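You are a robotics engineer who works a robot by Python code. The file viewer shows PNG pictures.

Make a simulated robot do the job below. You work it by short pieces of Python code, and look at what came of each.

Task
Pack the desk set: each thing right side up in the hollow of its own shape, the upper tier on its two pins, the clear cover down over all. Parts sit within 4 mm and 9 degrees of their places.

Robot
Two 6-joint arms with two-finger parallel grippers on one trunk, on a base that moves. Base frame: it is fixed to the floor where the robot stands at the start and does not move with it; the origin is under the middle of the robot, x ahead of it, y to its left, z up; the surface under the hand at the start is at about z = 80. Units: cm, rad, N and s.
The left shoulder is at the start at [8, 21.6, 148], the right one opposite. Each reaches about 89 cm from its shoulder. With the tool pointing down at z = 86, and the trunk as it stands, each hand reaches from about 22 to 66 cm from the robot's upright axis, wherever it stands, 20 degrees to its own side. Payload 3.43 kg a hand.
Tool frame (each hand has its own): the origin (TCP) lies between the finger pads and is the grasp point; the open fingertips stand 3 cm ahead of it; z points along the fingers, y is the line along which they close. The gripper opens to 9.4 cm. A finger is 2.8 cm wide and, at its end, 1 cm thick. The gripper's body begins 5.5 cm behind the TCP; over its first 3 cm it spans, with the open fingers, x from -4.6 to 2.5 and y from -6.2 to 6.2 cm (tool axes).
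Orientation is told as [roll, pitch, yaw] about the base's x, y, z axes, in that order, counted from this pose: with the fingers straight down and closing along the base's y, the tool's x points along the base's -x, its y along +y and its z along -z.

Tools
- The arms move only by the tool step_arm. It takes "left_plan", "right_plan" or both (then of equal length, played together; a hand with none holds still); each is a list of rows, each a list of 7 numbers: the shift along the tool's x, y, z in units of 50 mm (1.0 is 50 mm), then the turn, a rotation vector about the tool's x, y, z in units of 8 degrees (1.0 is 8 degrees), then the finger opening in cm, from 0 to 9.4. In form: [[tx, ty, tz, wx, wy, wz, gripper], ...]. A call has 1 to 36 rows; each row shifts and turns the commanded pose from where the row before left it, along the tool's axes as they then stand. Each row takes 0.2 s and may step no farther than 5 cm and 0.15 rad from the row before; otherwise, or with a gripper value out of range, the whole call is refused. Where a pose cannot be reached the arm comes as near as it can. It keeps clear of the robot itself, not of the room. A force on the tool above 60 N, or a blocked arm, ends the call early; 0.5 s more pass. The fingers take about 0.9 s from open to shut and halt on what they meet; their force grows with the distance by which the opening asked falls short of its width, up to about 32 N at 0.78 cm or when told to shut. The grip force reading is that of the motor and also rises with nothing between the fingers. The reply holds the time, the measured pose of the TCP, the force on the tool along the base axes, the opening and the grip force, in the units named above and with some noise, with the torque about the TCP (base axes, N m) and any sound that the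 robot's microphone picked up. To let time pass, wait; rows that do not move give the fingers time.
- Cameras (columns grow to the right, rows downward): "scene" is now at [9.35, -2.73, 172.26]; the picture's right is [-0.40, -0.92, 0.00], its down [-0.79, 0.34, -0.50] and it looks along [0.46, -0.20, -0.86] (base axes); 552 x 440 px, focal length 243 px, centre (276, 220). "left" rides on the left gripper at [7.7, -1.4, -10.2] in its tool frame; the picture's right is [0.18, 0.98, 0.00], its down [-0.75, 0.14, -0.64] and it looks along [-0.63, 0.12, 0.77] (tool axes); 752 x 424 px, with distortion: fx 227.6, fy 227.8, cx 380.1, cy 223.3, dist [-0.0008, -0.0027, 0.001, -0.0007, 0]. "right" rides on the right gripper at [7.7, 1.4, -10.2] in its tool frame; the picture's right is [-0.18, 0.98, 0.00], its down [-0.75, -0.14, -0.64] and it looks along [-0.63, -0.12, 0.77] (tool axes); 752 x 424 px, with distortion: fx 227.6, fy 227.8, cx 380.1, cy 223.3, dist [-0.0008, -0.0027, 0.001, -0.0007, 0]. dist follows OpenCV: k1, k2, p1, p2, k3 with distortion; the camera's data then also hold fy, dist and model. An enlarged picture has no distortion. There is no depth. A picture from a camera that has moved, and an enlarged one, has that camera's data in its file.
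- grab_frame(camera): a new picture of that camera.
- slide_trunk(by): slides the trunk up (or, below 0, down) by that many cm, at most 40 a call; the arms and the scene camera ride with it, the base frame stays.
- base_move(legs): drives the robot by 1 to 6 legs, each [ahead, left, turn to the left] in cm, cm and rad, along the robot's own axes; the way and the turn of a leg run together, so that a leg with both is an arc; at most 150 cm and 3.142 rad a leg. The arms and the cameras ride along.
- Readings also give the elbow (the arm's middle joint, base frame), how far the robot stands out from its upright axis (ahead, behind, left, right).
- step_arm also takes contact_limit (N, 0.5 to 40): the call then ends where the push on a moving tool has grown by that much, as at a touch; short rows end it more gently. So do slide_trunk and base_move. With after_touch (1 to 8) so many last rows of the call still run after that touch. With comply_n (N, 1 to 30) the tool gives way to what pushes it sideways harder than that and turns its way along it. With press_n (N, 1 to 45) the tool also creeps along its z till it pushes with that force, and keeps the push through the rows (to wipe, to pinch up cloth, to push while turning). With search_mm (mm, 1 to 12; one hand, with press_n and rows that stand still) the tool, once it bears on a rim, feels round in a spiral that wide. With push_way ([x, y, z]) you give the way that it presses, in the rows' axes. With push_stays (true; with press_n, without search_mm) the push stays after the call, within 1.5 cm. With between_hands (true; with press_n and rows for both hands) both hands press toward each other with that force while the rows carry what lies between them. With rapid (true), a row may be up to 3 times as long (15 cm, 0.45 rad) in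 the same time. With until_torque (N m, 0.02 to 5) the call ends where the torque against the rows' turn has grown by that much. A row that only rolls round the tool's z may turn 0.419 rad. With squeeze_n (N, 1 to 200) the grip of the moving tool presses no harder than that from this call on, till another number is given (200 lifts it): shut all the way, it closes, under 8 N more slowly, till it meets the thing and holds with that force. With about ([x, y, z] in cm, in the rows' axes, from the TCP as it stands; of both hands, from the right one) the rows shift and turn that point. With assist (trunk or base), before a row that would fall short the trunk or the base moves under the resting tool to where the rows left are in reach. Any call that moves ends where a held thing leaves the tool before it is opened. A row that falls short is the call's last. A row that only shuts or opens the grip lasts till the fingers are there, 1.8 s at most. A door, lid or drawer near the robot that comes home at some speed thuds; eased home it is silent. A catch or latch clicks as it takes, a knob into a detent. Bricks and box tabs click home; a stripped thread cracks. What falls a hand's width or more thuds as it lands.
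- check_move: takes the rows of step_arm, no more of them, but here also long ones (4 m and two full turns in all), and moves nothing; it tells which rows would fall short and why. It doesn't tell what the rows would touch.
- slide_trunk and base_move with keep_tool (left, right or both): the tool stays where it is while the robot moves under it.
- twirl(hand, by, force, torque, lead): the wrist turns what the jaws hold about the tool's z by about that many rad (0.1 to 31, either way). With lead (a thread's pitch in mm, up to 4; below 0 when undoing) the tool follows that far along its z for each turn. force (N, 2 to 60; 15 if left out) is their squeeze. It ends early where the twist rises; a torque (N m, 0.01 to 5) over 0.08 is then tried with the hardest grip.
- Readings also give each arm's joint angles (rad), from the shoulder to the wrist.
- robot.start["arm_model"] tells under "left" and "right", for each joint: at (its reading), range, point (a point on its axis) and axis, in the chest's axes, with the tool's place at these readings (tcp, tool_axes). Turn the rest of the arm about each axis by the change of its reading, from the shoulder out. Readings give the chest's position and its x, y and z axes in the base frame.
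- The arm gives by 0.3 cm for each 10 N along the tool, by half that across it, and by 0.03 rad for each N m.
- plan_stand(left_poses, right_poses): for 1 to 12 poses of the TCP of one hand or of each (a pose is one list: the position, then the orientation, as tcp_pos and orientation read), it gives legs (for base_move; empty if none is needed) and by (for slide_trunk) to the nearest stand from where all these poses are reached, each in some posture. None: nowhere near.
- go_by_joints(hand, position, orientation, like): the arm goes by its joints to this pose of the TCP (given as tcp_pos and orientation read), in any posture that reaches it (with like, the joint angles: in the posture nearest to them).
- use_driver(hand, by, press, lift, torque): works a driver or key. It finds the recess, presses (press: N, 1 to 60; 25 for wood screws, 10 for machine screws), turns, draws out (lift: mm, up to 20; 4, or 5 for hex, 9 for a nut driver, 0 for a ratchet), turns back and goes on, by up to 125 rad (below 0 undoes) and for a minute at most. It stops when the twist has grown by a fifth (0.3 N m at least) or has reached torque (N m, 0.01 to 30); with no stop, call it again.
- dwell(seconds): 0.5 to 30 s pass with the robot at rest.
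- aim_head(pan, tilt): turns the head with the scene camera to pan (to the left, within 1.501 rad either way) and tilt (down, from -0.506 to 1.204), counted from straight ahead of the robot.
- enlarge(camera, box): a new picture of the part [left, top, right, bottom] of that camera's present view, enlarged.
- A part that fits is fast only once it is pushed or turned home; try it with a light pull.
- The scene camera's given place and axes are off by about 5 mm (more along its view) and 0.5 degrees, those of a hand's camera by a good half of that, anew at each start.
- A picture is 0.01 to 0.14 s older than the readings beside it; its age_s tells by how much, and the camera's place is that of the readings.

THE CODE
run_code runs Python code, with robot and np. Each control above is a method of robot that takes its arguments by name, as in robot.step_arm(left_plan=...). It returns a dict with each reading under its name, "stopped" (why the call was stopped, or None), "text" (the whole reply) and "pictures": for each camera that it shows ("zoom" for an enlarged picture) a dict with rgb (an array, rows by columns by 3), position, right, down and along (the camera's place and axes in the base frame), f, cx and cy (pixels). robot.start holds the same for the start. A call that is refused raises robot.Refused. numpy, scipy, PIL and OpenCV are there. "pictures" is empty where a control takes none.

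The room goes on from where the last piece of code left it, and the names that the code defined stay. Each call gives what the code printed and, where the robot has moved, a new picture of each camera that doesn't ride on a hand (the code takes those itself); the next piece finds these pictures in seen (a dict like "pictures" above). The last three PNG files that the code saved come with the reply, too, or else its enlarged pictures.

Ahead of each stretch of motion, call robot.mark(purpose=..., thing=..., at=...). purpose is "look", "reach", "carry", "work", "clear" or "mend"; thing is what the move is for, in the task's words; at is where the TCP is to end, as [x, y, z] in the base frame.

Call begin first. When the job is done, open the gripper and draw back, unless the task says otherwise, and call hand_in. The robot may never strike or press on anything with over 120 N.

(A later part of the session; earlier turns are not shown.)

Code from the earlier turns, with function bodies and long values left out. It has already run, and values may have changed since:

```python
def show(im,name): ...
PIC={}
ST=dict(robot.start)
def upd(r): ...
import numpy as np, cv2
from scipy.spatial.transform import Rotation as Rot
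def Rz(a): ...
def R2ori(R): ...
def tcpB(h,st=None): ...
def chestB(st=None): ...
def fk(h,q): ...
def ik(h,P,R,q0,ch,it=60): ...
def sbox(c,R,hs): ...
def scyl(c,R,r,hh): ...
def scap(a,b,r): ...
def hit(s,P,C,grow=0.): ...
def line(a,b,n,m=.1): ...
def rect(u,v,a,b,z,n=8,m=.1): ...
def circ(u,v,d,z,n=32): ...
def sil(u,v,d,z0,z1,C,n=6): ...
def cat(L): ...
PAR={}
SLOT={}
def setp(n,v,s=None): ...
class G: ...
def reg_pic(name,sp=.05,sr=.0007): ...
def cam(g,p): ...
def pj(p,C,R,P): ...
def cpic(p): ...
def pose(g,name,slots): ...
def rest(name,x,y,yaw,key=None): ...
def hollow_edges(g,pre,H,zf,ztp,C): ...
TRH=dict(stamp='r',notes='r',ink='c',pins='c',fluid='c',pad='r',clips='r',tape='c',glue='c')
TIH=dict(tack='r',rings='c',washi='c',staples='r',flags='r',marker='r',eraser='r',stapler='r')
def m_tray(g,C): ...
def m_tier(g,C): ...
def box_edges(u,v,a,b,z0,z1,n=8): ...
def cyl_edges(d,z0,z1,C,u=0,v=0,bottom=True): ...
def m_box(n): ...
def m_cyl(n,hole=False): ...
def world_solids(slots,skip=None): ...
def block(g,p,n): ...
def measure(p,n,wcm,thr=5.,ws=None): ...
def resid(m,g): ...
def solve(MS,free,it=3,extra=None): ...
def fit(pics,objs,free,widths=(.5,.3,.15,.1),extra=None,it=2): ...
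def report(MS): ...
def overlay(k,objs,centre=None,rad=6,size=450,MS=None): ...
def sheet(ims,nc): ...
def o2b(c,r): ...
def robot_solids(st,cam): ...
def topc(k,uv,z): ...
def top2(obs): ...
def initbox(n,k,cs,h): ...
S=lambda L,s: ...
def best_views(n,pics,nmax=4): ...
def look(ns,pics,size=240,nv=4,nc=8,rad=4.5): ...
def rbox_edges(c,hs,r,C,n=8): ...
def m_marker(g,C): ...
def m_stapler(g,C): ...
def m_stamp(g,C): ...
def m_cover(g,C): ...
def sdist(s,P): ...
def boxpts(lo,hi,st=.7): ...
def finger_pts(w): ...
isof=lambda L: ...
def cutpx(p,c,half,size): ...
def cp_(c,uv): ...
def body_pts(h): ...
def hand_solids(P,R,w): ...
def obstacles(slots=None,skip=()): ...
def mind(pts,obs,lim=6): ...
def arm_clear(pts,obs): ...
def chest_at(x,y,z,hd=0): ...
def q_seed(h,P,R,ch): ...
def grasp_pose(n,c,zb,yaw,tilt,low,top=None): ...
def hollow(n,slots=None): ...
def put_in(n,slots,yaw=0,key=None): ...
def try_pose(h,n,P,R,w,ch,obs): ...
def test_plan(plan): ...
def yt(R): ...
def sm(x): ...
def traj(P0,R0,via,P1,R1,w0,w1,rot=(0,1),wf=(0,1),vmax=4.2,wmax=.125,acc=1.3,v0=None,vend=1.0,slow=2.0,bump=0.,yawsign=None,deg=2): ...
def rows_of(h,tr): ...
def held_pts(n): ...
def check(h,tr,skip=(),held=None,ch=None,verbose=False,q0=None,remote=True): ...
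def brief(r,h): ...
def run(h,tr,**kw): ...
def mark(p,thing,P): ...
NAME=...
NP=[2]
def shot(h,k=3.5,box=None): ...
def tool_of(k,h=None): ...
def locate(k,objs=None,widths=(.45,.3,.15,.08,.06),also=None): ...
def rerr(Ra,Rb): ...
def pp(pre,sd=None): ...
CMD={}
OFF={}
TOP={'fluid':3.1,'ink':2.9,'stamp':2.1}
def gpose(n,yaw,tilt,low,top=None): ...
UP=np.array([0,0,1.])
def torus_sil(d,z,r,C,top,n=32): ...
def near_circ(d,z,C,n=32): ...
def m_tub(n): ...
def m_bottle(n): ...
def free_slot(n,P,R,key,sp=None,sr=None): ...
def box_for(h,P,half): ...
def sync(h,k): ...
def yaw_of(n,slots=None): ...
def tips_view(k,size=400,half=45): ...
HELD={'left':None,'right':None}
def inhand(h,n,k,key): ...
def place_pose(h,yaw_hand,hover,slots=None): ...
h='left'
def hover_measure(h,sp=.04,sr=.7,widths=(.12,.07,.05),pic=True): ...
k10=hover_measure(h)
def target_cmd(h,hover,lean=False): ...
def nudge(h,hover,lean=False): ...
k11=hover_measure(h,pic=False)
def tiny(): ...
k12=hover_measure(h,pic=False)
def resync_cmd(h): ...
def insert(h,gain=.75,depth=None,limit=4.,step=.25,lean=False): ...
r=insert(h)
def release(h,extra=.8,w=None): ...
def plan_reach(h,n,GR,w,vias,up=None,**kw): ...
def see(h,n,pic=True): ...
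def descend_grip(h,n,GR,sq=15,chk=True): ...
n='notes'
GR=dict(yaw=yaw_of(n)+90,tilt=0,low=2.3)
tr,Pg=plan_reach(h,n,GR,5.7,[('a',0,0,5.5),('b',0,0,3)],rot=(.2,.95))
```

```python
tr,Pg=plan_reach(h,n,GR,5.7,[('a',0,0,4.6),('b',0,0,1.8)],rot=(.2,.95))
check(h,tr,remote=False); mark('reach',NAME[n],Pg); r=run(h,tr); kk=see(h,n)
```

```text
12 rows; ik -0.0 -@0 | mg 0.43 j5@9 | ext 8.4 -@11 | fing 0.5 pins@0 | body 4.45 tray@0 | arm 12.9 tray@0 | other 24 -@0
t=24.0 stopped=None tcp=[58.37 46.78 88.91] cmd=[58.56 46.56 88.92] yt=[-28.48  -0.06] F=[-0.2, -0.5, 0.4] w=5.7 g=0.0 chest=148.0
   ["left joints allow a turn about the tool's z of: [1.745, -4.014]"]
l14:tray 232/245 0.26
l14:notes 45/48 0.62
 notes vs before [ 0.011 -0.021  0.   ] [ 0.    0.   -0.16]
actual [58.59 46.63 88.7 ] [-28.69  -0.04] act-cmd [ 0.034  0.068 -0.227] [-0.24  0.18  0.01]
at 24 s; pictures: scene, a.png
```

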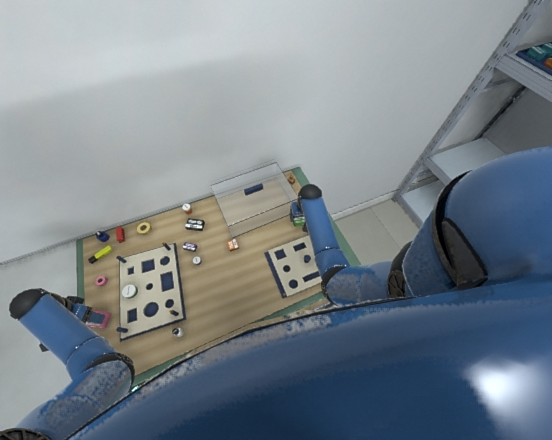

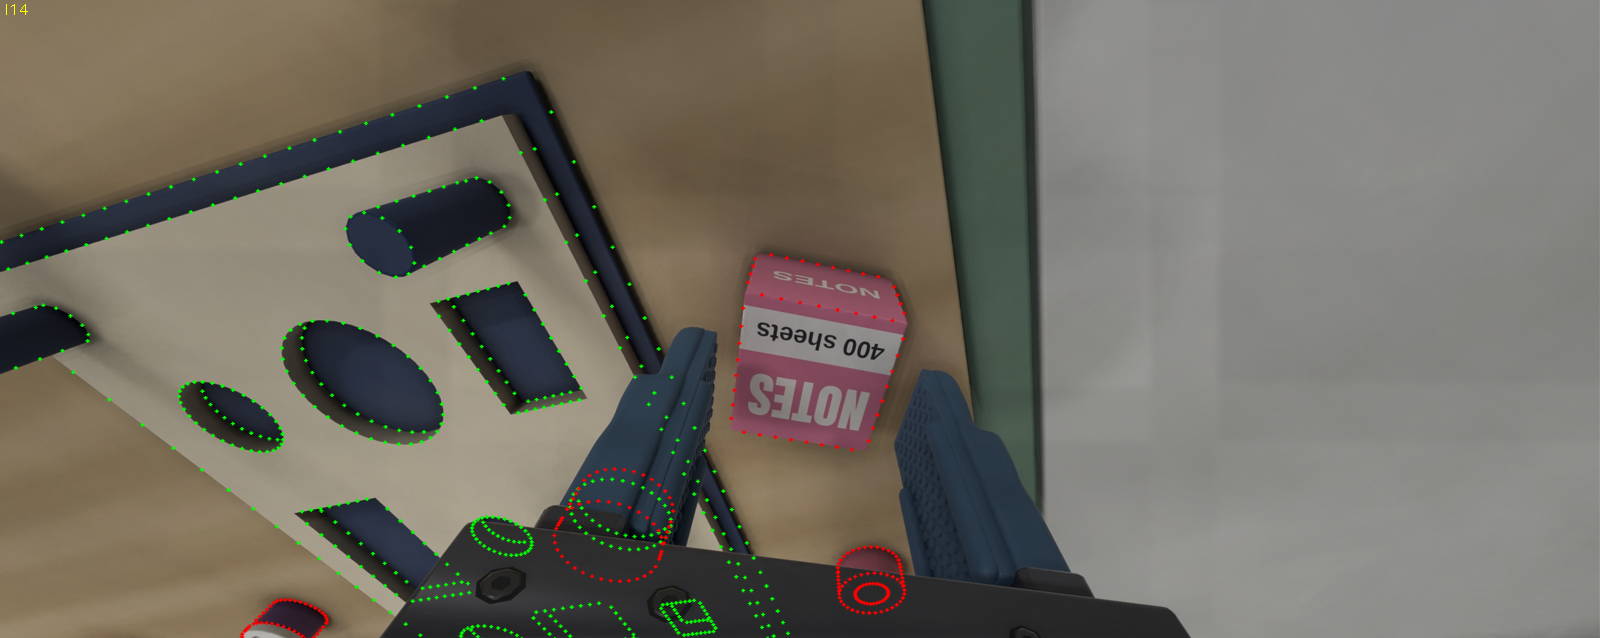

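```python
def grip(h,n,GR,wexp,sq=15):
    r=descend_grip(h,n,GR,sq); assert r['stopped'] is None and abs(r[h+'_width']-wexp)<.45,'unexpected grip'
    k=shot(h); inhand(h,n,k,f'{n}@g{NP[0]}'); return k
def plan_carry(h,yaw_hand,vias,hover=.45,**kw):
    Ph,Rh=place_pose(h,yaw_hand,hover); P0,R0,w0=CMD[h]; Pp=Ph-OFF[h]*.4
    v=[P0+np.array(x[1:]) if x[0]=='a' else Pp+np.array(x[1:]) if x[0]=='b' else np.array(x[1:]) for x in vias]
    a=dict(rot=(.12,.88),v0=1.,vend=.9); a.update(kw)
    return traj(P0,R0,v,Pp,Rh,0,0,**a),Ph
GR['yaw']=yaw_of(n)+90
kk=grip(h,n,GR,4.8)
tr,Ph=plan_carry(h,-5,[('a',0,0,5.5),('a',6,-6,7),('b',0,0,4.5)])
check(h,tr,held=HELD[h]); tiny()
```

```text
4 rows; ik -0.0 -@0 | mg 0.5 j5@0 | ext 6.7 -@3 | fing 2.3 table@3 | body 6 -@0 | arm 15.8 tray@3 | other 24 -@0
t=26.4 stopped=None tcp=[58.39 46.61 86.6 ] cmd=[58.56 46.52 86.48] yt=[-29.11  -0.23] F=[-0.7, 0.2, 1.1] w=4.76 g=12.5 chest=148.0
   ["left joints allow a turn about the tool's z of: [1.745, -4.014]"]
l15:tray 197/209 0.30
l15:notes 34/35 0.87
 moved by [-0.106 -0.152  0.   ] [ 0.   0.  -0.5]
actual [58.66 46.41 86.33] [-29.14  -0.1 ] act-cmd [ 0.099 -0.108 -0.15 ] [-0.27  0.26 -0.29]
 in tool [ 0.152 -0.028  5.377] yaw rel -90.21
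14 rows; ik -0.0 -@0 | mg 0.36 j5@4 | ext 3.6 -@13 | fing 2.71 tray@13 | body 5.65 tray@13 | arm 15.7 tray@13 | other 24 -@0 | held 0.36 tray@13
  held: [0.65, 1.73, 3.73, 4.7, 3.41, 3.24, 3.28, 3.21, 3.13, 3.82, 2.7, 1.83, 1.0, 0.36]
   every row is in reach
at 26 s; pictures: scene, t.png
```

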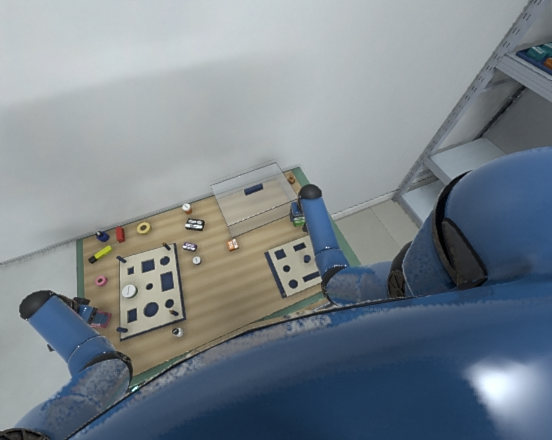

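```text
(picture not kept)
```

```python
def refine(h,n,k):
    ks_=[x for x in PIC if PIC[x]['slots'].get(n) is not None and PIC[x]['slots'][n][0]=='rest']
    MS,sd=fit(ks_,[n],lambda x:x.split('.')[0].split('@')[0]==n,(.08,.06)); report(MS[-3:])
    print({a:round(float(v),3) for a,v in PAR.items() if a.startswith(n+'.')})
    P1,R1=pose(G(),n,SLOT); Pt,Rt=tool_of(k); HELD[h]=(n,(P1-Pt)@Rt,Rt.T@R1)+HELD[h][3:]; print(' in tool',np.round(HELD[h][1],3))
refine(h,n,kk)
tr,Ph=plan_carry(h,-5,[('a',0,0,5.),('a',6,-6,6.2),('b',0,0,4.)],hover=.5)
check(h,tr,held=HELD[h],remote=False)
mark('carry',NAME[n],Ph-UP*1.4); r=run(h,tr+[tr[-1]]); kk=hover_measure(h)
```

```text
l13:notes 48/48 0.46; l14:notes 46/48 0.55; l15:notes 33/35 0.82
{'notes.a': 4.796, 'notes.b': 4.782, 'notes.h': 3.966}
 in tool [ 0.156 -0.028  5.377]
14 rows; ik -0.0 -@0 | mg 0.39 j5@3 | ext 3.7 -@13 | fing 2.76 tray@13 | body 5.69 tray@13 | arm 15.7 tray@13 | other 24 -@0 | held 0.41 tray@13
  held: [0.64, 1.68, 3.56, 4.2, 2.73, 2.52, 2.58, 2.56, 2.6, 3.53, 2.63, 1.84, 1.03, 0.41]
t=29.8 stopped=None tcp=[71.86 28.39 88.29] cmd=[72.09 28.34 88.28] yt=[-4.7  -0.46] F=[0.2, 0.3, 0.3] w=4.76 g=12.2 chest=148.0
   ["left joints allow a turn about the tool's z of: [2.618, -3.142]"]
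l16:tray 162/165 0.39; l16:pad 16/16 0.32; l16:staples 53/60 0.26; l16:rings 49/49 0.44; l16:pins 27/28 1.97; l16:washi 91/93 0.30; l16:marker 7/7 0.39; l16:cover 6/9 2.82
 held resid 0.89 -> l16:notes 35/35 0.25
 slip(tool) [ 0.002 -0.004  0.037] [ 0.11894296  0.32004868 -0.22095569]
actual [72.1  28.33 88.06] [-4.84 -0.37] act-cmd [ 0.015 -0.006 -0.219] [ 0.08  0.26 -0.04]
 notes bottom - hollow floor [-0.052  0.041  1.195] above rim 0.305 yaw err 0.19 lean [0.6  0.01]
at 30 s; pictures: scene, a.png
```

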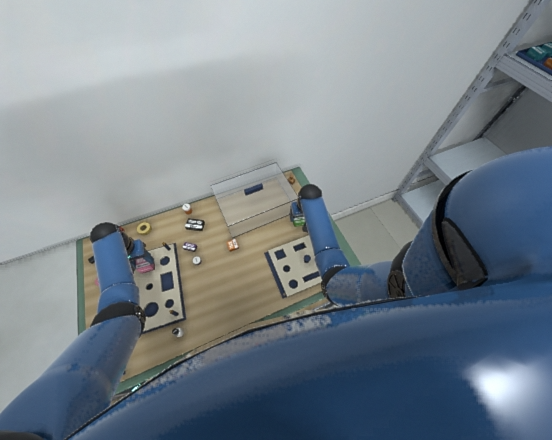

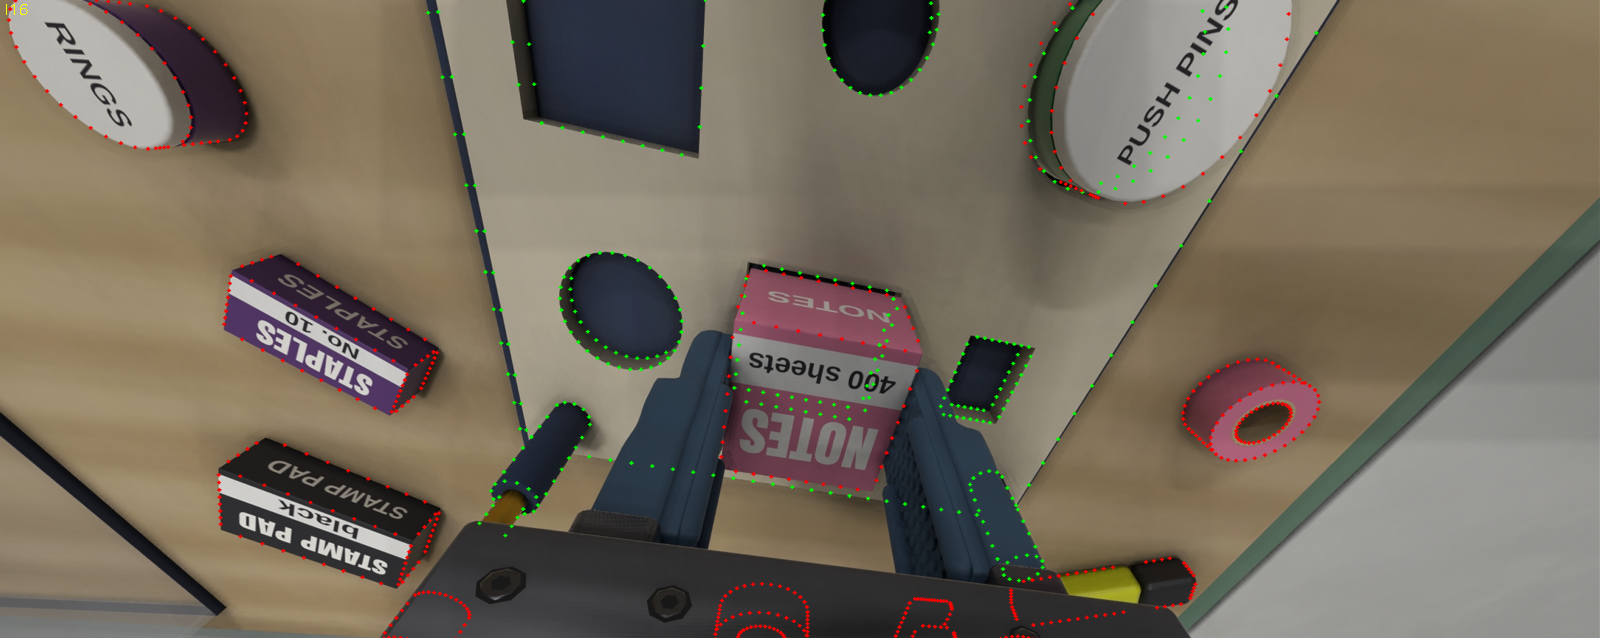

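```python
def locate(k,objs=None,widths=(.45,.3,.15,.08,.06),also=None):
    p=PIC[k]; objs=[n for n in (objs or p['slots']) if p['slots'][n] is not None and p['slots'][n][0]!='in' and (n!='cover' or USECOVER)]
    MS,sd=fit([k],objs,lambda n:n.startswith(f'pic.{k}.') or (also is not None and also(n)),widths)
    report(MS); return MS,sd
USECOVER=False
def finish(h,**kw):
    r=insert(h,**kw); k=hover_measure(h,sp=.1,sr=2); n=HELD[h][0]; par,c,_=hollow(n); dz=pose(G(),n,SLOT)[0][2]-c[2]
    return r['stopped'] is None and dz<.35,dz
print(finish(h))
```

```text
t=31.4 stopped=None tcp=[71.96 28.3  87.22] cmd=[72.13 28.31 87.11] yt=[-4.75 -0.29] F=[-0.1, 0.3, -1.4] w=4.76 g=12.9 chest=148.0
   ["left joints allow a turn about the tool's z of: [2.618, -3.142]"]
l17:tray 153/156 0.40; l17:pad 15/15 0.17; l17:staples 53/60 0.23; l17:rings 38/39 0.56; l17:washi 92/93 0.30
 held resid 0.57 -> l17:notes 26/34 0.25
 slip(tool) [-0.032  0.014  0.045] [ 0.03145299  0.00667092 -0.12986997]
actual [72.13 28.36 87.02] [-4.85 -0.32] act-cmd [ 0.007  0.058 -0.088] [0.05 0.22 0.14]
 notes bottom - hollow floor [0.016 0.081 0.115] above rim -0.775 yaw err 0.3 lean [0.56 0.08]
(np.True_, np.float64(0.11543281859107424))
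at 31 s; pictures: scene, a.png
```

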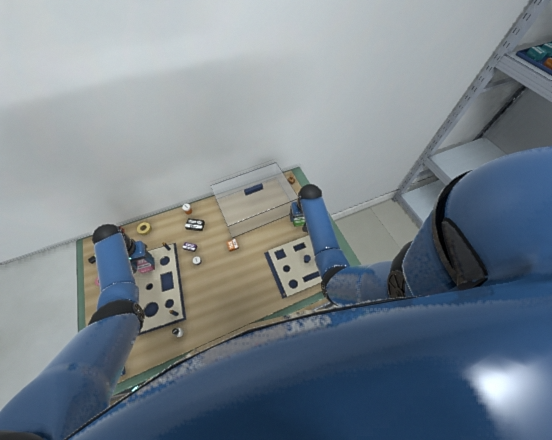

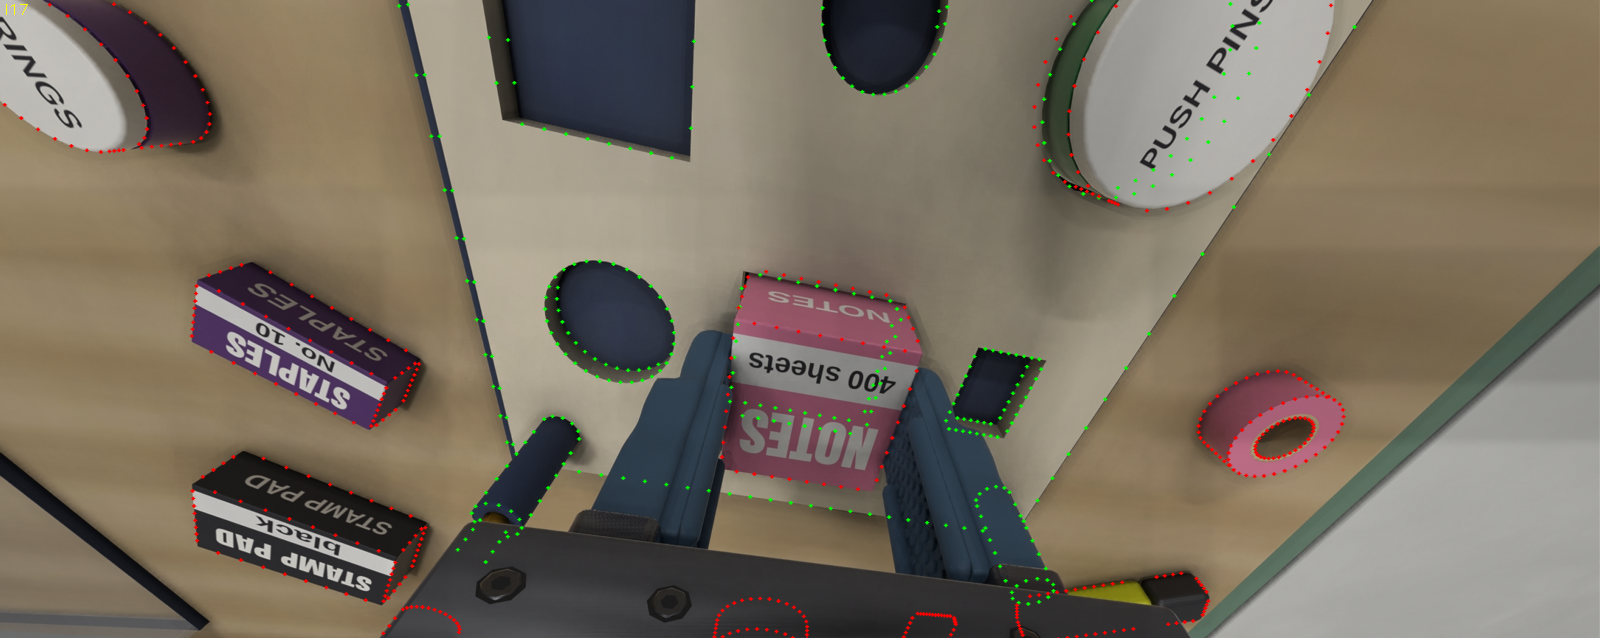

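```python
def scan(h,n,yaws,tilts,low,w,where='both',top=None,ch=None):
    ch=ch or chestB(); top=top or TOP.get(n)
    for y in yaws:
        for t in tilts:
            if where!='place':
                P,R=gpose(n,y,t,low,top); print('pick ',y,t,try_pose(h,n,P,R,w+.9,ch,obstacles()))
            if where!='pick':
                par,c,hy=hollow(n); P,R=grasp_pose(n,c,c[2],y,t,low,top); print('place',y,t,try_pose(h,n,P,R,w+.7,ch,obstacles()))
release(h)
n='fluid'; scan(h,n,(0,25),(0,),1.7,2.6)
GR=dict(yaw=20,tilt=0,low=1.7)
tr,Pg=plan_reach(h,n,GR,3.5,[('a',0,0,5.5),('w',56,27,95),('b',0,0,4.5)])
check(h,tr); tiny()
```

```text
t=32.2 stopped=None tcp=[71.97 28.29 87.24] cmd=[72.13 28.31 87.11] yt=[-4.75 -0.29] F=[-0.6, 0.6, -0.4] w=5.53 g=0.2 chest=148.0
   ["left joints allow a turn about the tool's z of: [2.618, -3.142]"]
pick  0 0 OK  ext 47.3 mg 0.53(j5) fing (4.09, 'tray') body (2.47, 'tray') arm (12.1, 'tray')
place 0 0 OK  ext 59.4 mg 0.53(j5) fing (0.85, 'pins') body (6, '-') arm (14.8, 'tray')
pick  25 0 OK  ext 47.3 mg 0.53(j5) fing (3.08, 'tray') body (2.21, 'tray') arm (12.1, 'tray')
place 25 0 OK  ext 59.4 mg 0.53(j5) fing (0.74, 'pins') body (6, '-') arm (14.8, 'tray')
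13 rows; ik -0.0 -@0 | mg 0.21 j5@7 | ext 3.5 -@0 | fing 0.45 notes@0 | body 5.48 tray@0 | arm 15.5 tray@0 | other 24 -@0
   every row is in reach
at 32 s; pictures: scene, t.png
```

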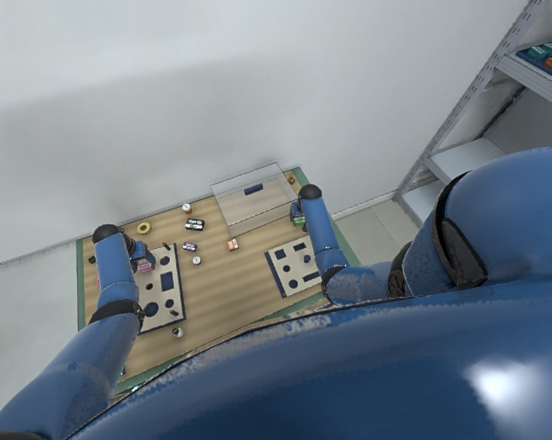

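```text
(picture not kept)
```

```python
GR=dict(yaw=0,tilt=0,low=1.7)
tr,Pg=plan_reach(h,n,GR,3.5,[('a',0,0,5.5),('w',56,27,95.5),('b',0,0,5)])
check(h,tr,verbose=True,remote=False); mark('reach',NAME[n],Pg); r=run(h,tr); kk=see(h,n)
```

```text
0 [72.1 28.4 87.8] [-5. -0.] 5.6 ik=-0.0- mg=0.62j5 ext=3.5- fing=0.45notes body=5.48tray arm=15.5tray other=24-
1 [71.5 28.3 89.8] [-5. -0.] 5.6 ik=-0.0- mg=0.53j5 ext=5.2- fing=1.43notes body=6- arm=17.4tray other=24-
2 [69.3 28.1 92.1] [-5. -0.] 5.6 ik=-0.0- mg=0.41j5 ext=8.4- fing=3.7notes body=6- arm=19.6tray other=24-
3 [65.5 27.8 93.7] [-5. -0.] 5.4 ik=-0.0- mg=0.31j5 ext=12.3- fing=5.86notes body=6- arm=19.2tray other=24-
4 [61.5 27.5 94.4] [-4. -0.] 4.9 ik=-0.0- mg=0.25j5 ext=16.0- fing=6- body=6- arm=19.2tray other=24-
5 [57.5 26.8 94.9] [-2. -0.] 4.4 ik=-0.0- mg=0.21j5 ext=19.4- fing=6- body=6- arm=19.5tray other=24-
6 [53.5 25.9 95.2] [-1. -0.] 3.8 ik=-0.0- mg=0.19j5 ext=22.5- fing=3.93tray body=6- arm=20.1tray other=24-
7 [49.6 24.6 95.1] [-0. -0.] 3.5 ik=-0.0- mg=0.2j5 ext=25.3- fing=3.2tray body=6- arm=20.6tray other=24-
8 [46.1 23.2 94.3] [-0.  0.] 3.5 ik=-0.0- mg=0.24j5 ext=26.9- fing=3.04tray body=6- arm=20.1tray other=24-
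9 [44.3 22.5 92.4] [-0.  0.] 3.5 ik=-0.0- mg=0.32j5 ext=26.5- fing=3.57fluid body=6- arm=18.5tray other=24-
10 [43.8 22.3 90.7] [-0.  0.] 3.5 ik=-0.0- mg=0.38j5 ext=25.3- fing=2.05fluid body=6- arm=16.9tray other=24-
11 [43.8 22.3 89.9] [-0.  0.] 3.5 ik=-0.0- mg=0.4j5 ext=24.6- fing=1.44fluid body=6- arm=16.2tray other=24-
12 rows; ik -0.0 -@0 | mg 0.19 j5@6 | ext 3.5 -@0 | fing 0.45 notes@0 | body 5.48 tray@0 | arm 15.5 tray@0 | other 24 -@0
t=35.8 stopped=None tcp=[43.7  22.41 90.04] cmd=[43.74 22.27 90.  ] yt=[0.12 0.23] F=[0.7, 0.0, -0.2] w=3.56 g=0.1 chest=148.0
   ["left joints allow a turn about the tool's z of: [2.793, -3.142]"]
l18:tray 90/91 0.10; l18:eraser 60/60 0.38; l18:clips 60/60 0.16
l18:fluid 60/60 0.27
 fluid vs before [-0.011  0.01   0.   ] [ 0.    0.   -0.13]
actual [43.86 22.44 89.85] [-0.02  0.21] act-cmd [ 0.117  0.171 -0.146] [ 0.15 -0.21 -0.02]
at 36 s; pictures: scene, a.png
```

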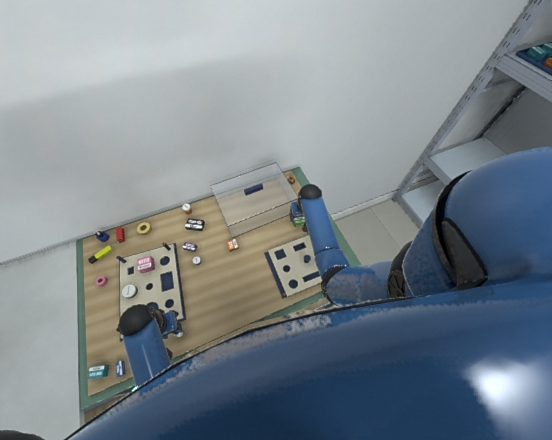

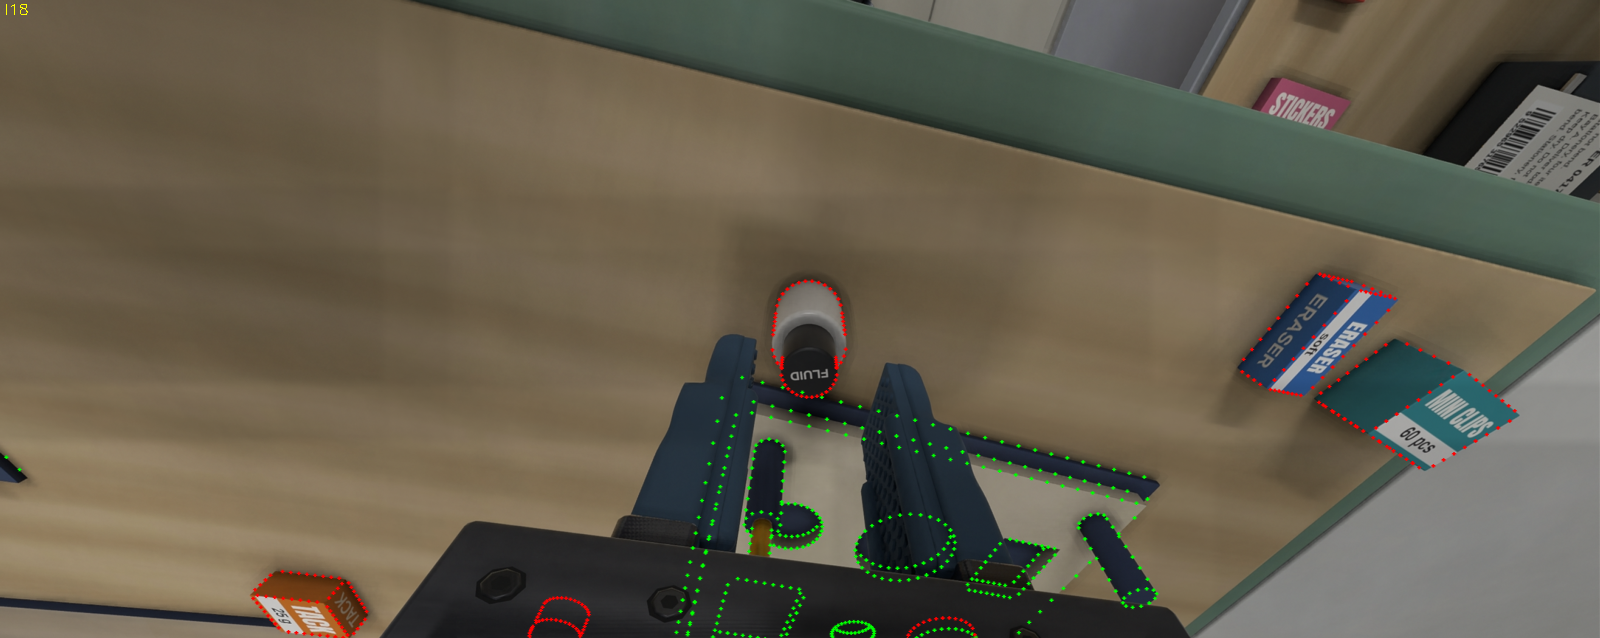

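```python
kk=grip(h,n,GR,2.6); refine(h,n,kk)
tr,Ph=plan_carry(h,0,[('a',0,0,3.5),('w',45,29,91),('w',56,29.5,91.3),('b',0,0,4.)],hover=.55)
check(h,tr,held=HELD[h],verbose=True); tiny()
```

```text
4 rows; ik -0.0 -@0 | mg 0.42 j5@0 | ext 20.9 -@3 | fing 1.7 table@3 | body 2.47 tray@3 | arm 12.1 tray@3 | other 24 -@0
t=38.3 stopped=None tcp=[43.55 22.34 86.04] cmd=[43.62 22.14 85.8 ] yt=[0.11 0.11] F=[-0.6, 0.6, -0.9] w=2.49 g=12.3 chest=148.0
   ["left joints allow a turn about the tool's z of: [2.793, -3.142]"]
l19:tray 37/37 0.37; l19:eraser 60/60 0.24; l19:clips 41/41 0.29
l19:fluid 36/37 0.49
 moved by [ 0.055 -0.065  0.   ] [0.  0.  0.8]
actual [43.67 22.27 85.73] [0.03 0.08] act-cmd [ 0.054  0.137 -0.067] [ 0.14 -0.08  0.03]
 in tool [-0.112 -0.043  4.779] yaw rel 0.71
s1:fluid 22/23 0.11; l18:fluid 60/60 0.19; l19:fluid 35/37 0.25
{'fluid.a': 2.597, 'fluid.h1': 3.31, 'fluid.h': 5.022, 'fluid.cd': 1.791, 'fluid.r': 0.122, 'fluid.rb': 0.14, 'fluid.rs': 0.357}
 in tool [-0.102 -0.049  4.779]
0 [43.7 22.3 86.4] [-0.  0.] 2.5 ik=-0.0- mg=0.51j5 ext=21.6- fing=2.46table body=3.19tray arm=12.9tray other=24- held=0.79table
1 [43.7 22.5 87.5] [-0.  0.] 2.5 ik=-0.0- mg=0.47j5 ext=22.5- fing=3.46tray body=4.19tray arm=13.9tray other=24- held=1.86table
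2 [44.  23.8 89.2] [-0.  0.] 2.5 ik=-0.0- mg=0.42j5 ext=23.8- fing=3.73tray body=5.82tray arm=15.6tray other=24- held=3.58table
3 [44.6 26.5 90.3] [-0.  0.] 2.5 ik=-0.0- mg=0.37j5 ext=24.0- fing=3.79tray body=6- arm=16.9tray other=24- held=4.1tray
4 [46.5 28.5 90.8] [-0.  0.] 2.5 ik=-0.0- mg=0.34j5 ext=23.1- fing=3.84tray body=6- arm=17.5tray other=24- held=3.85tray
5 [50.2 29.4 91.1] [-0.  0.] 2.5 ik=-0.0- mg=0.32j5 ext=21.0- fing=4.33tray body=6- arm=17.6tray other=24- held=4.05tray
6 [54.2 29.5 91.2] [-0.  0.] 2.5 ik=-0.0- mg=0.32j5 ext=18.6- fing=5.34tray body=6- arm=17.5tray other=24- held=4.18tray
7 [58.2 29.5 91.4] [-0.  0.] 2.5 ik=-0.0- mg=0.33j5 ext=16.0- fing=5.3pins body=6- arm=17.6tray other=24- held=4.34tray
8 [61.3 29.3 91.3] [-0.  0.] 2.5 ik=-0.0- mg=0.35j5 ext=13.8- fing=4.29pins body=6- arm=17.5tray other=24- held=3.95pins
9 [62.9 29.1 90.1] [-0.  0.] 2.5 ik=-0.0- mg=0.4j5 ext=11.9- fing=3.19pins body=6- arm=17.0tray other=24- held=3.05tray
10 [63.2 29.1 89.1] [-0.  0.] 2.5 ik=-0.0- mg=0.43j5 ext=11.0- fing=2.48pins body=6- arm=16.5tray other=24- held=2.12tray
11 [63.4 29.1 88.3] [-0.  0.] 2.5 ik=-0.0- mg=0.46j5 ext=10.3- fing=1.99pins body=6- arm=16.0tray other=24- held=1.26tray
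12 [63.4 29.1 87.6] [-0.  0.] 2.5 ik=-0.0- mg=0.48j5 ext=9.8- fing=1.72pins body=6- arm=15.6tray other=24- held=0.61tray
13 rows; ik -0.0 -@0 | mg 0.32 j5@5 | ext 9.8 -@12 | fing 1.72 pins@12 | body 3.19 tray@0 | arm 12.9 tray@0 | other 24 -@0 | held 0.61 tray@12
  held: [0.79, 1.86, 3.58, 4.1, 3.85, 4.05, 4.18, 4.34, 3.95, 3.05, 2.12, 1.26, 0.61]
   every row is in reach
at 38 s; pictures: scene, t.png
```

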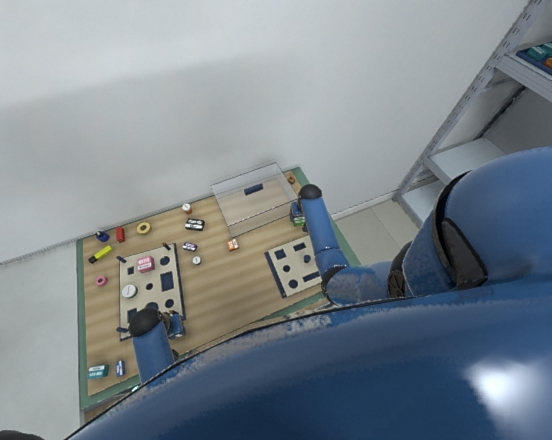

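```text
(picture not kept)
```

```python
mark('carry',NAME[n],Ph-UP*1.45); r=run(h,tr+[tr[-1]]); kk=hover_measure(h)
```

```text
t=41.9 stopped=None tcp=[63.22 29.01 87.94] cmd=[63.36 28.97 87.69] yt=[0.11 0.11] F=[0.8, -0.5, 0.1] w=2.49 g=12.4 chest=147.99
   ["left joints allow a turn about the tool's z of: [2.793, -3.142]"]
l20:tray 195/198 0.31; l20:staples 12/12 0.23; l20:rings 61/63 0.41; l20:washi 17/17 0.13
 held resid 0.37 -> l20:fluid 39/39 0.09
 slip(tool) [ 0.008 -0.006 -0.006] [1.99990388e-01 1.50012759e-01 1.29843852e-04]
actual [63.4  29.03 87.6 ] [0.   0.12] act-cmd [ 0.045  0.062 -0.099] [ 0.07 -0.05  0.  ]
 fluid bottom - hollow floor [0.019 0.007 1.374] above rim 0.484 yaw err 5.51 lean [0.1  0.13]
at 42 s; pictures: scene, a.png
```

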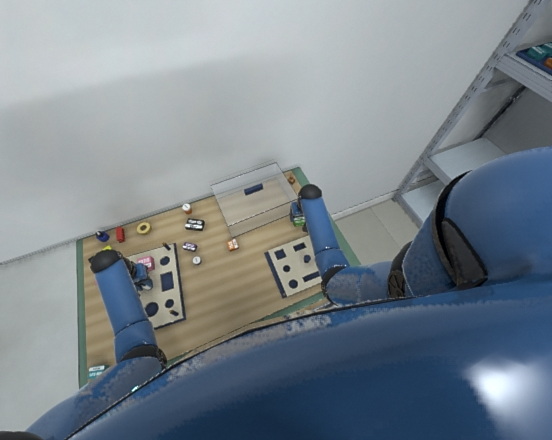

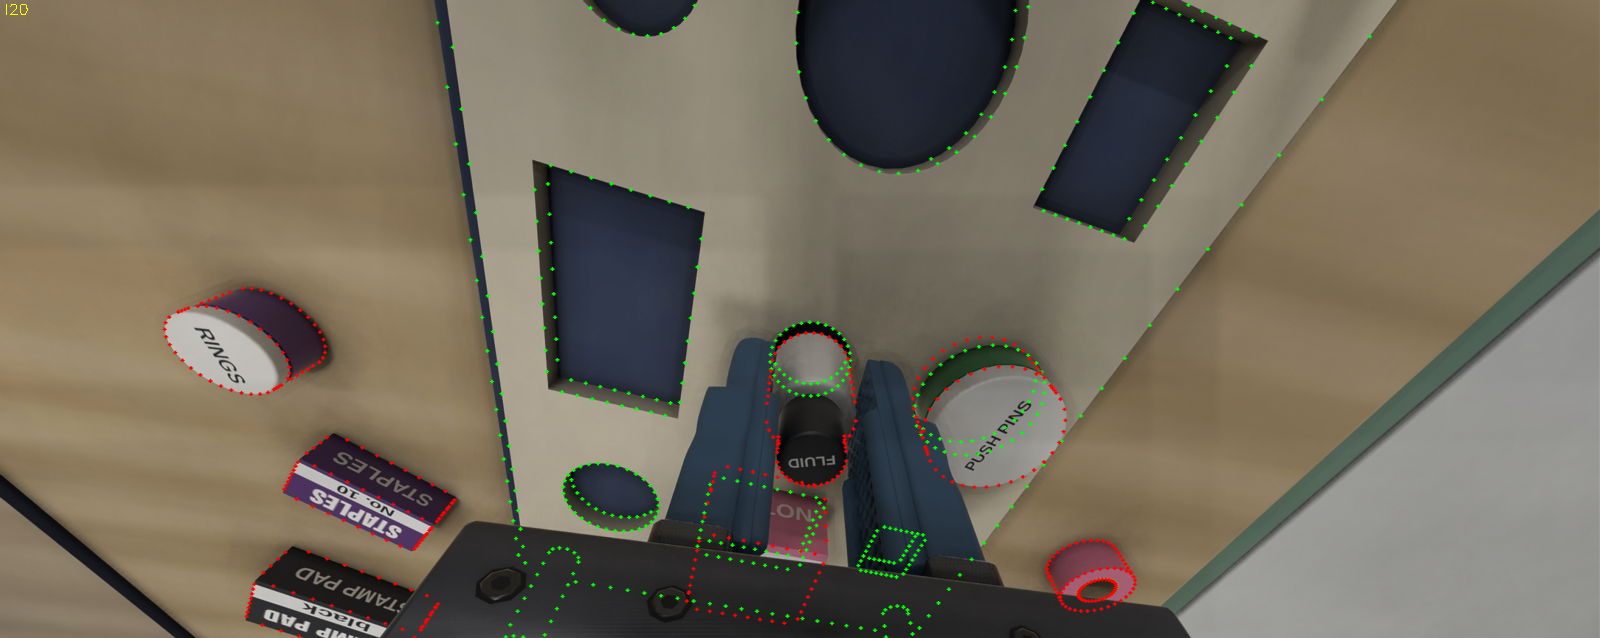

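```python
ok,dz=finish(h); assert ok
release(h,.7)
n='clips'; GR=dict(yaw=yaw_of(n),tilt=0,low=1.35)
tr,Pg=plan_reach(h,n,GR,4.1,[('a',0,0,7),('w',54,40,94.5),('b',0,0,6.5)],rot=(.15,.9))
check(h,tr,verbose=True)
```

```text
t=43.5 stopped=None tcp=[63.15 28.98 86.64] cmd=[63.34 28.96 86.35] yt=[0.11 0.11] F=[0.4, -0.4, 0.2] w=2.49 g=12.5 chest=148.0
   ["left joints allow a turn about the tool's z of: [2.793, -3.142]"]
l21:tray 180/182 0.37; l21:staples 4/4 0.16; l21:rings 59/63 0.46; l21:washi 6/6 0.16
 held resid 0.17 -> l21:fluid 30/38 0.19
 slip(tool) [-0.043  0.014 -0.017] [-0.23005745 -0.74997857 -0.00239216]
actual [63.38 28.98 86.31] [-0.    0.11] act-cmd [ 0.041  0.017 -0.038] [ 0.07 -0.03 -0.  ]
 fluid bottom - hollow floor [ 0.042 -0.03   0.108] above rim -0.782 yaw err 5.5 lean [-0.63 -0.1 ]
t=44.6 stopped=None tcp=[63.2  28.98 86.67] cmd=[63.34 28.96 86.35] yt=[0.11 0.11] F=[0.6, 0.8, 1.2] w=3.19 g=0.1 chest=148.0
   ["left joints allow a turn about the tool's z of: [2.793, -3.142]"]
0 [63.4 29.  87.1] [-0.  0.] 3.2 ik=-0.0- mg=0.5j5 ext=9.5- fing=0.56fluid body=6- arm=15.1fluid other=24-
1 [63.2 29.2 89. ] [-0.  0.] 3.2 ik=-0.0- mg=0.44j5 ext=10.9- fing=0.7fluid body=6- arm=16.4tray other=24-
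2 [62.2 30.3 91.7] [0. 0.] 3.2 ik=-0.0- mg=0.35j5 ext=13.2- fing=2.21fluid body=6- arm=18.1tray other=24-
3 [60.6 32.3 93.3] [3. 0.] 3.2 ik=-0.0- mg=0.29j5 ext=15.0- fing=3.93fluid body=6- arm=19.2tray other=24-
4 [59.  34.1 93.8] [8. 0.] 3.3 ik=-0.0- mg=0.26j5 ext=16.0- fing=5.31fluid body=6- arm=19.8tray other=24-
5 [57.7 35.7 94. ] [14.  0.] 3.4 ik=-0.0- mg=0.25j5 ext=16.6- fing=5.54tray body=6- arm=20.3tray other=24-
6 [56.5 37.  94.1] [20.  0.] 3.5 ik=-0.0- mg=0.25j5 ext=17.1- fing=4.76tray body=6- arm=20.7tray other=24-
7 [55.3 38.1 94.2] [27.  0.] 3.6 ik=-0.0- mg=0.24j5 ext=17.5- fing=4.47tray body=6- arm=21.1tray other=24-
8 [54.2 39.2 94.3] [33.  0.] 3.7 ik=-0.0- mg=0.24j5 ext=17.8- fing=4.44tray body=6- arm=21.5tray other=24-
9 [53.  40.3 94.3] [39.  0.] 3.8 ik=-0.0- mg=0.23j5 ext=18.2- fing=4.58tray body=6- arm=21.5tray other=24-
10 [51.8 41.3 94.3] [46.  0.] 3.9 ik=-0.0- mg=0.23j5 ext=18.5- fing=4.41tray body=6- arm=21.6tray other=24-
11 [50.5 42.3 94.3] [52.  0.] 4.0 ik=-0.0- mg=0.23j5 ext=18.8- fing=4.42tray body=6- arm=21.8tray other=24-
12 [49.1 43.4 94.3] [58.  0.] 4.0 ik=-0.0- mg=0.23j5 ext=19.1- fing=4.58tray body=6- arm=22.0tray other=24-
13 [47.5 44.4 94.3] [64.  0.] 4.1 ik=-0.0- mg=0.23j5 ext=19.4- fing=5.24tray body=6- arm=22.2tray other=24-
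14 [45.6 45.7 93.8] [70.  0.] 4.1 ik=-0.0- mg=0.24j5 ext=19.4- fing=6- body=6- arm=22.4tray other=24-
15 [43.7 47.  92.3] [74.  0.] 4.1 ik=-0.0- mg=0.29j5 ext=18.5- fing=5.65clips body=6- arm=21.9tray other=24-
16 [42.7 47.7 90.1] [74.  0.] 4.1 ik=-0.0- mg=0.36j5 ext=17.0- fing=3.42clips body=6- arm=20.4tray other=24-
17 [42.4 47.8 88.4] [74.  0.] 4.1 ik=-0.0- mg=0.41j5 ext=15.7- fing=1.82clips body=6- arm=19.1tray other=24-
18 [42.4 47.9 87.7] [74.  0.] 4.1 ik=-0.0- mg=0.43j5 ext=15.2- fing=1.15clips body=6- arm=18.4tray other=24-
19 rows; ik -0.0 -@0 | mg 0.23 j5@9 | ext 9.5 -@0 | fing 0.56 fluid@0 | body 6 -@0 | arm 15.1 fluid@0 | other 24 -@0
   every row is in reach
at 45 s; pictures: scene, a.png
```

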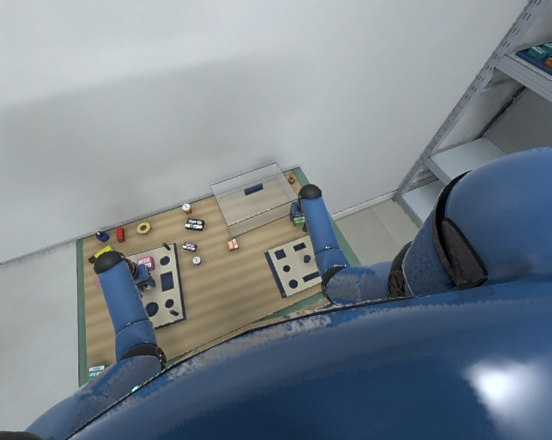

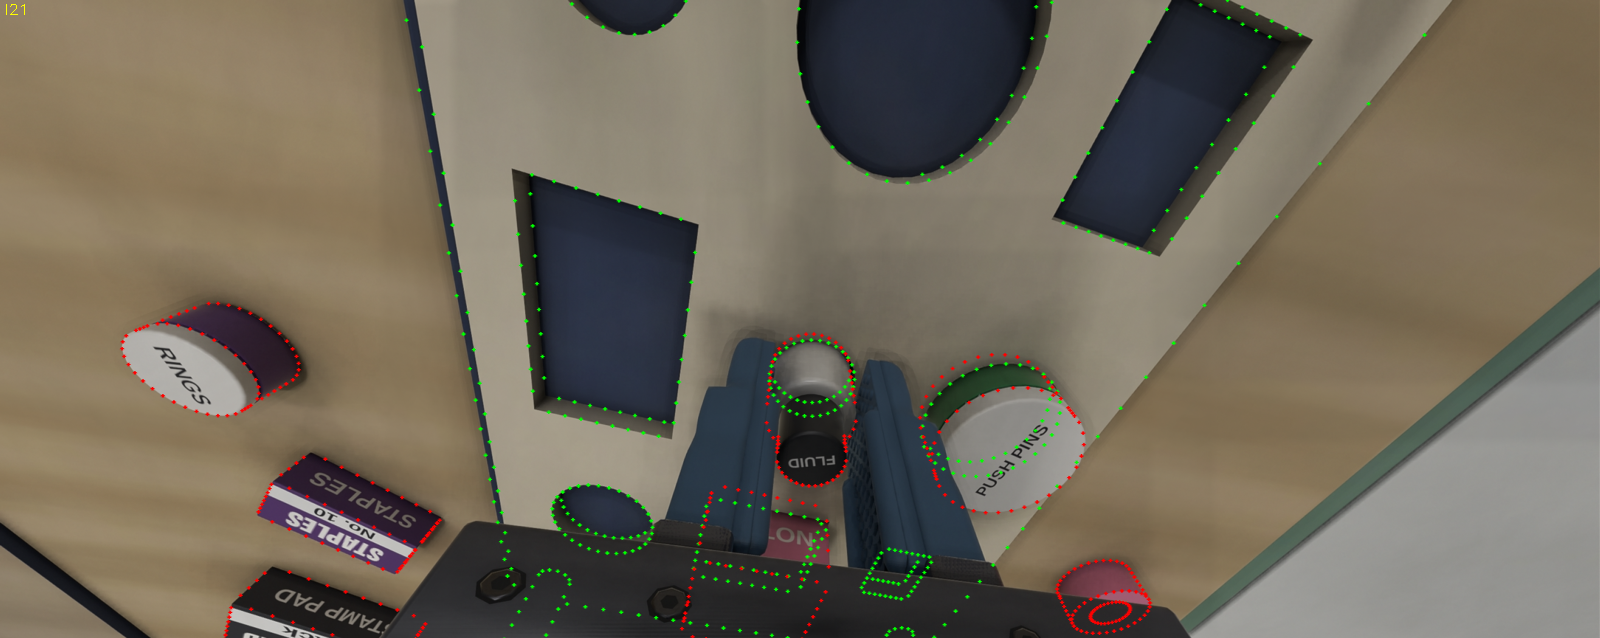

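```python
tr,Pg=plan_reach(h,n,GR,4.1,[('a',0,0,2),('a',0,0,6.5),('w',53,40,93.3),('b',0,0,5.5)],rot=(.15,.92),wmax=.14)
check(h,tr,remote=False); mark('reach',NAME[n],Pg); r=run(h,tr); kk=see(h,n)
```

```text
18 rows; ik -0.0 -@0 | mg 0.26 j5@10 | ext 9.5 -@0 | fing 0.58 fluid@0 | body 6 -@0 | arm 15.2 fluid@0 | other 24 -@0
t=48.5 stopped=None tcp=[42.17 47.76 87.96] cmd=[42.36 47.84 87.71] yt=[ 7.431e+01 -6.000e-02] F=[-0.3, -0.1, -0.3] w=4.09 g=0.0 chest=148.0
   ["left joints allow a turn about the tool's z of: [3.316, -2.618]"]
l22:tray 40/43 2.22; l22:eraser 42/49 0.35; l22:washi 8/12 0.84
l22:clips 49/50 0.32
 clips vs before [-0.029 -0.097  0.   ] [0.   0.   0.11]
actual [42.13 47.92 87.81] [ 7.467e+01 -3.000e-02] act-cmd [-0.229  0.08   0.099] [-0.08 -0.19  0.36]
at 49 s; pictures: scene, a.png
```

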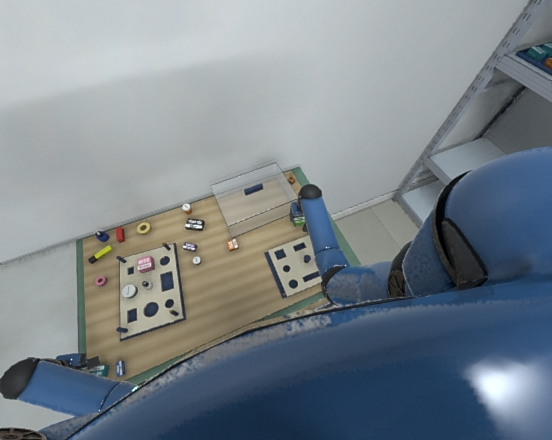

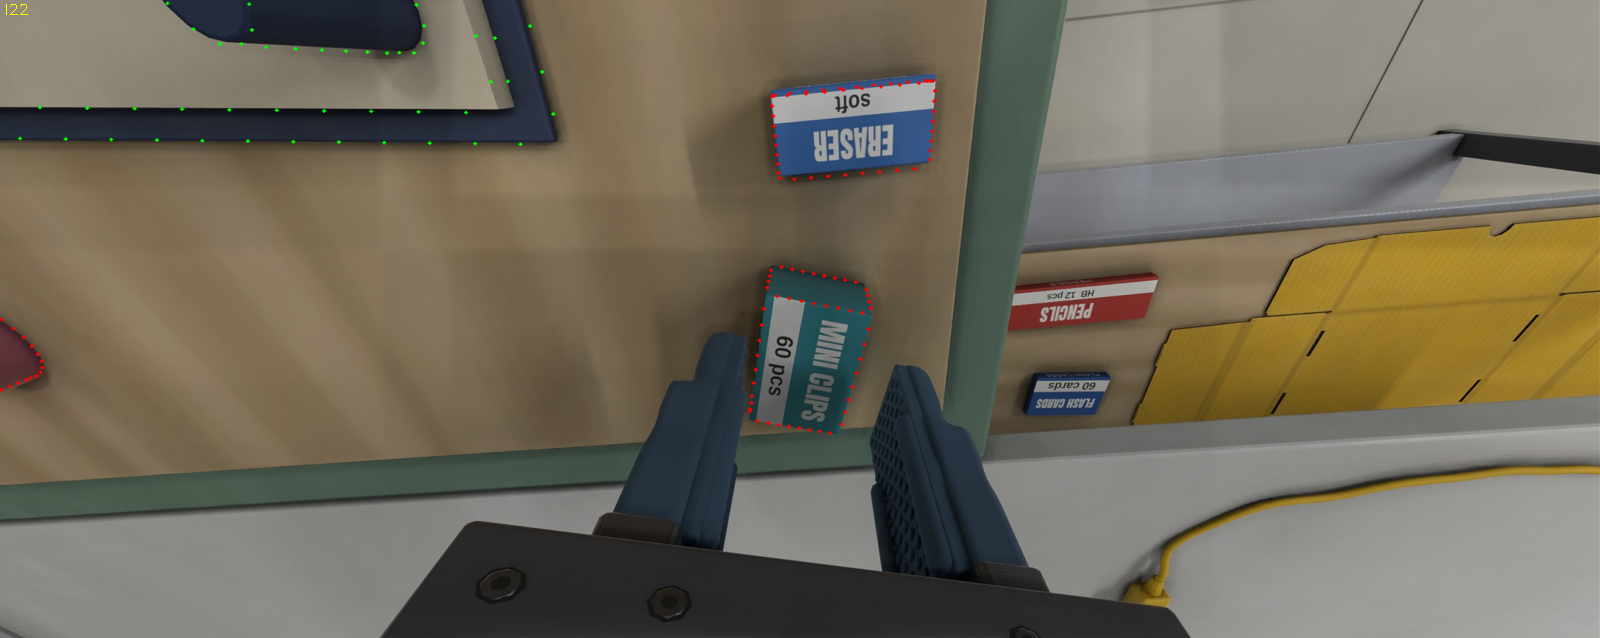

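```python
BOXES=['tack','notes','eraser','clips','pad','staples','flags']; BAND={}
for n_,kk_ in dict(tack='r1',notes='l1',eraser='l0',clips='l0',pad='s1',staples='l1',flags='r1').items():
    p=PIC[kk_]; C,R=cam(G(),p); P,Rr=pose(G(),n_,p['slots']); a,b,hh=[PAR[n_+'.'+x] for x in 'abh']
    t=np.linspace(-.49,.49,50); U,V=np.meshgrid(t*a,t*b,indexing='ij'); uv=pj(p,C,R,np.stack([U,V,np.full_like(U,hh)],-1)@Rr.T+P).astype(np.float32)
    im=cv2.remap(p['rgb'],uv[...,0],uv[...,1],cv2.INTER_LINEAR).min(2).astype(float); e=np.r_[im[1:3],im[-3:-1]].mean(0); e2=np.r_[im[:,1:3].T,im[:,-3:-1].T].mean(0)
    w=np.where(e>(e.min()+e.max())/2)[0]; print(n_,round(e.max()-e.min()),round(e2.max()-e2.min()),t[w[0]].round(2),t[w[-1]].round(2)); BAND[n_]=np.sign(t[w].mean())
```

```text
tack 164 8 0.15 0.41
notes 81 8 -0.41 -0.15
eraser 123 9 -0.43 -0.15
clips 128 12 -0.41 -0.15
pad 187 4 -0.41 -0.15
staples 134 8 -0.41 -0.15
flags 124 4 -0.41 -0.15
at 49 s; pictures: none, as the robot has not moved
```

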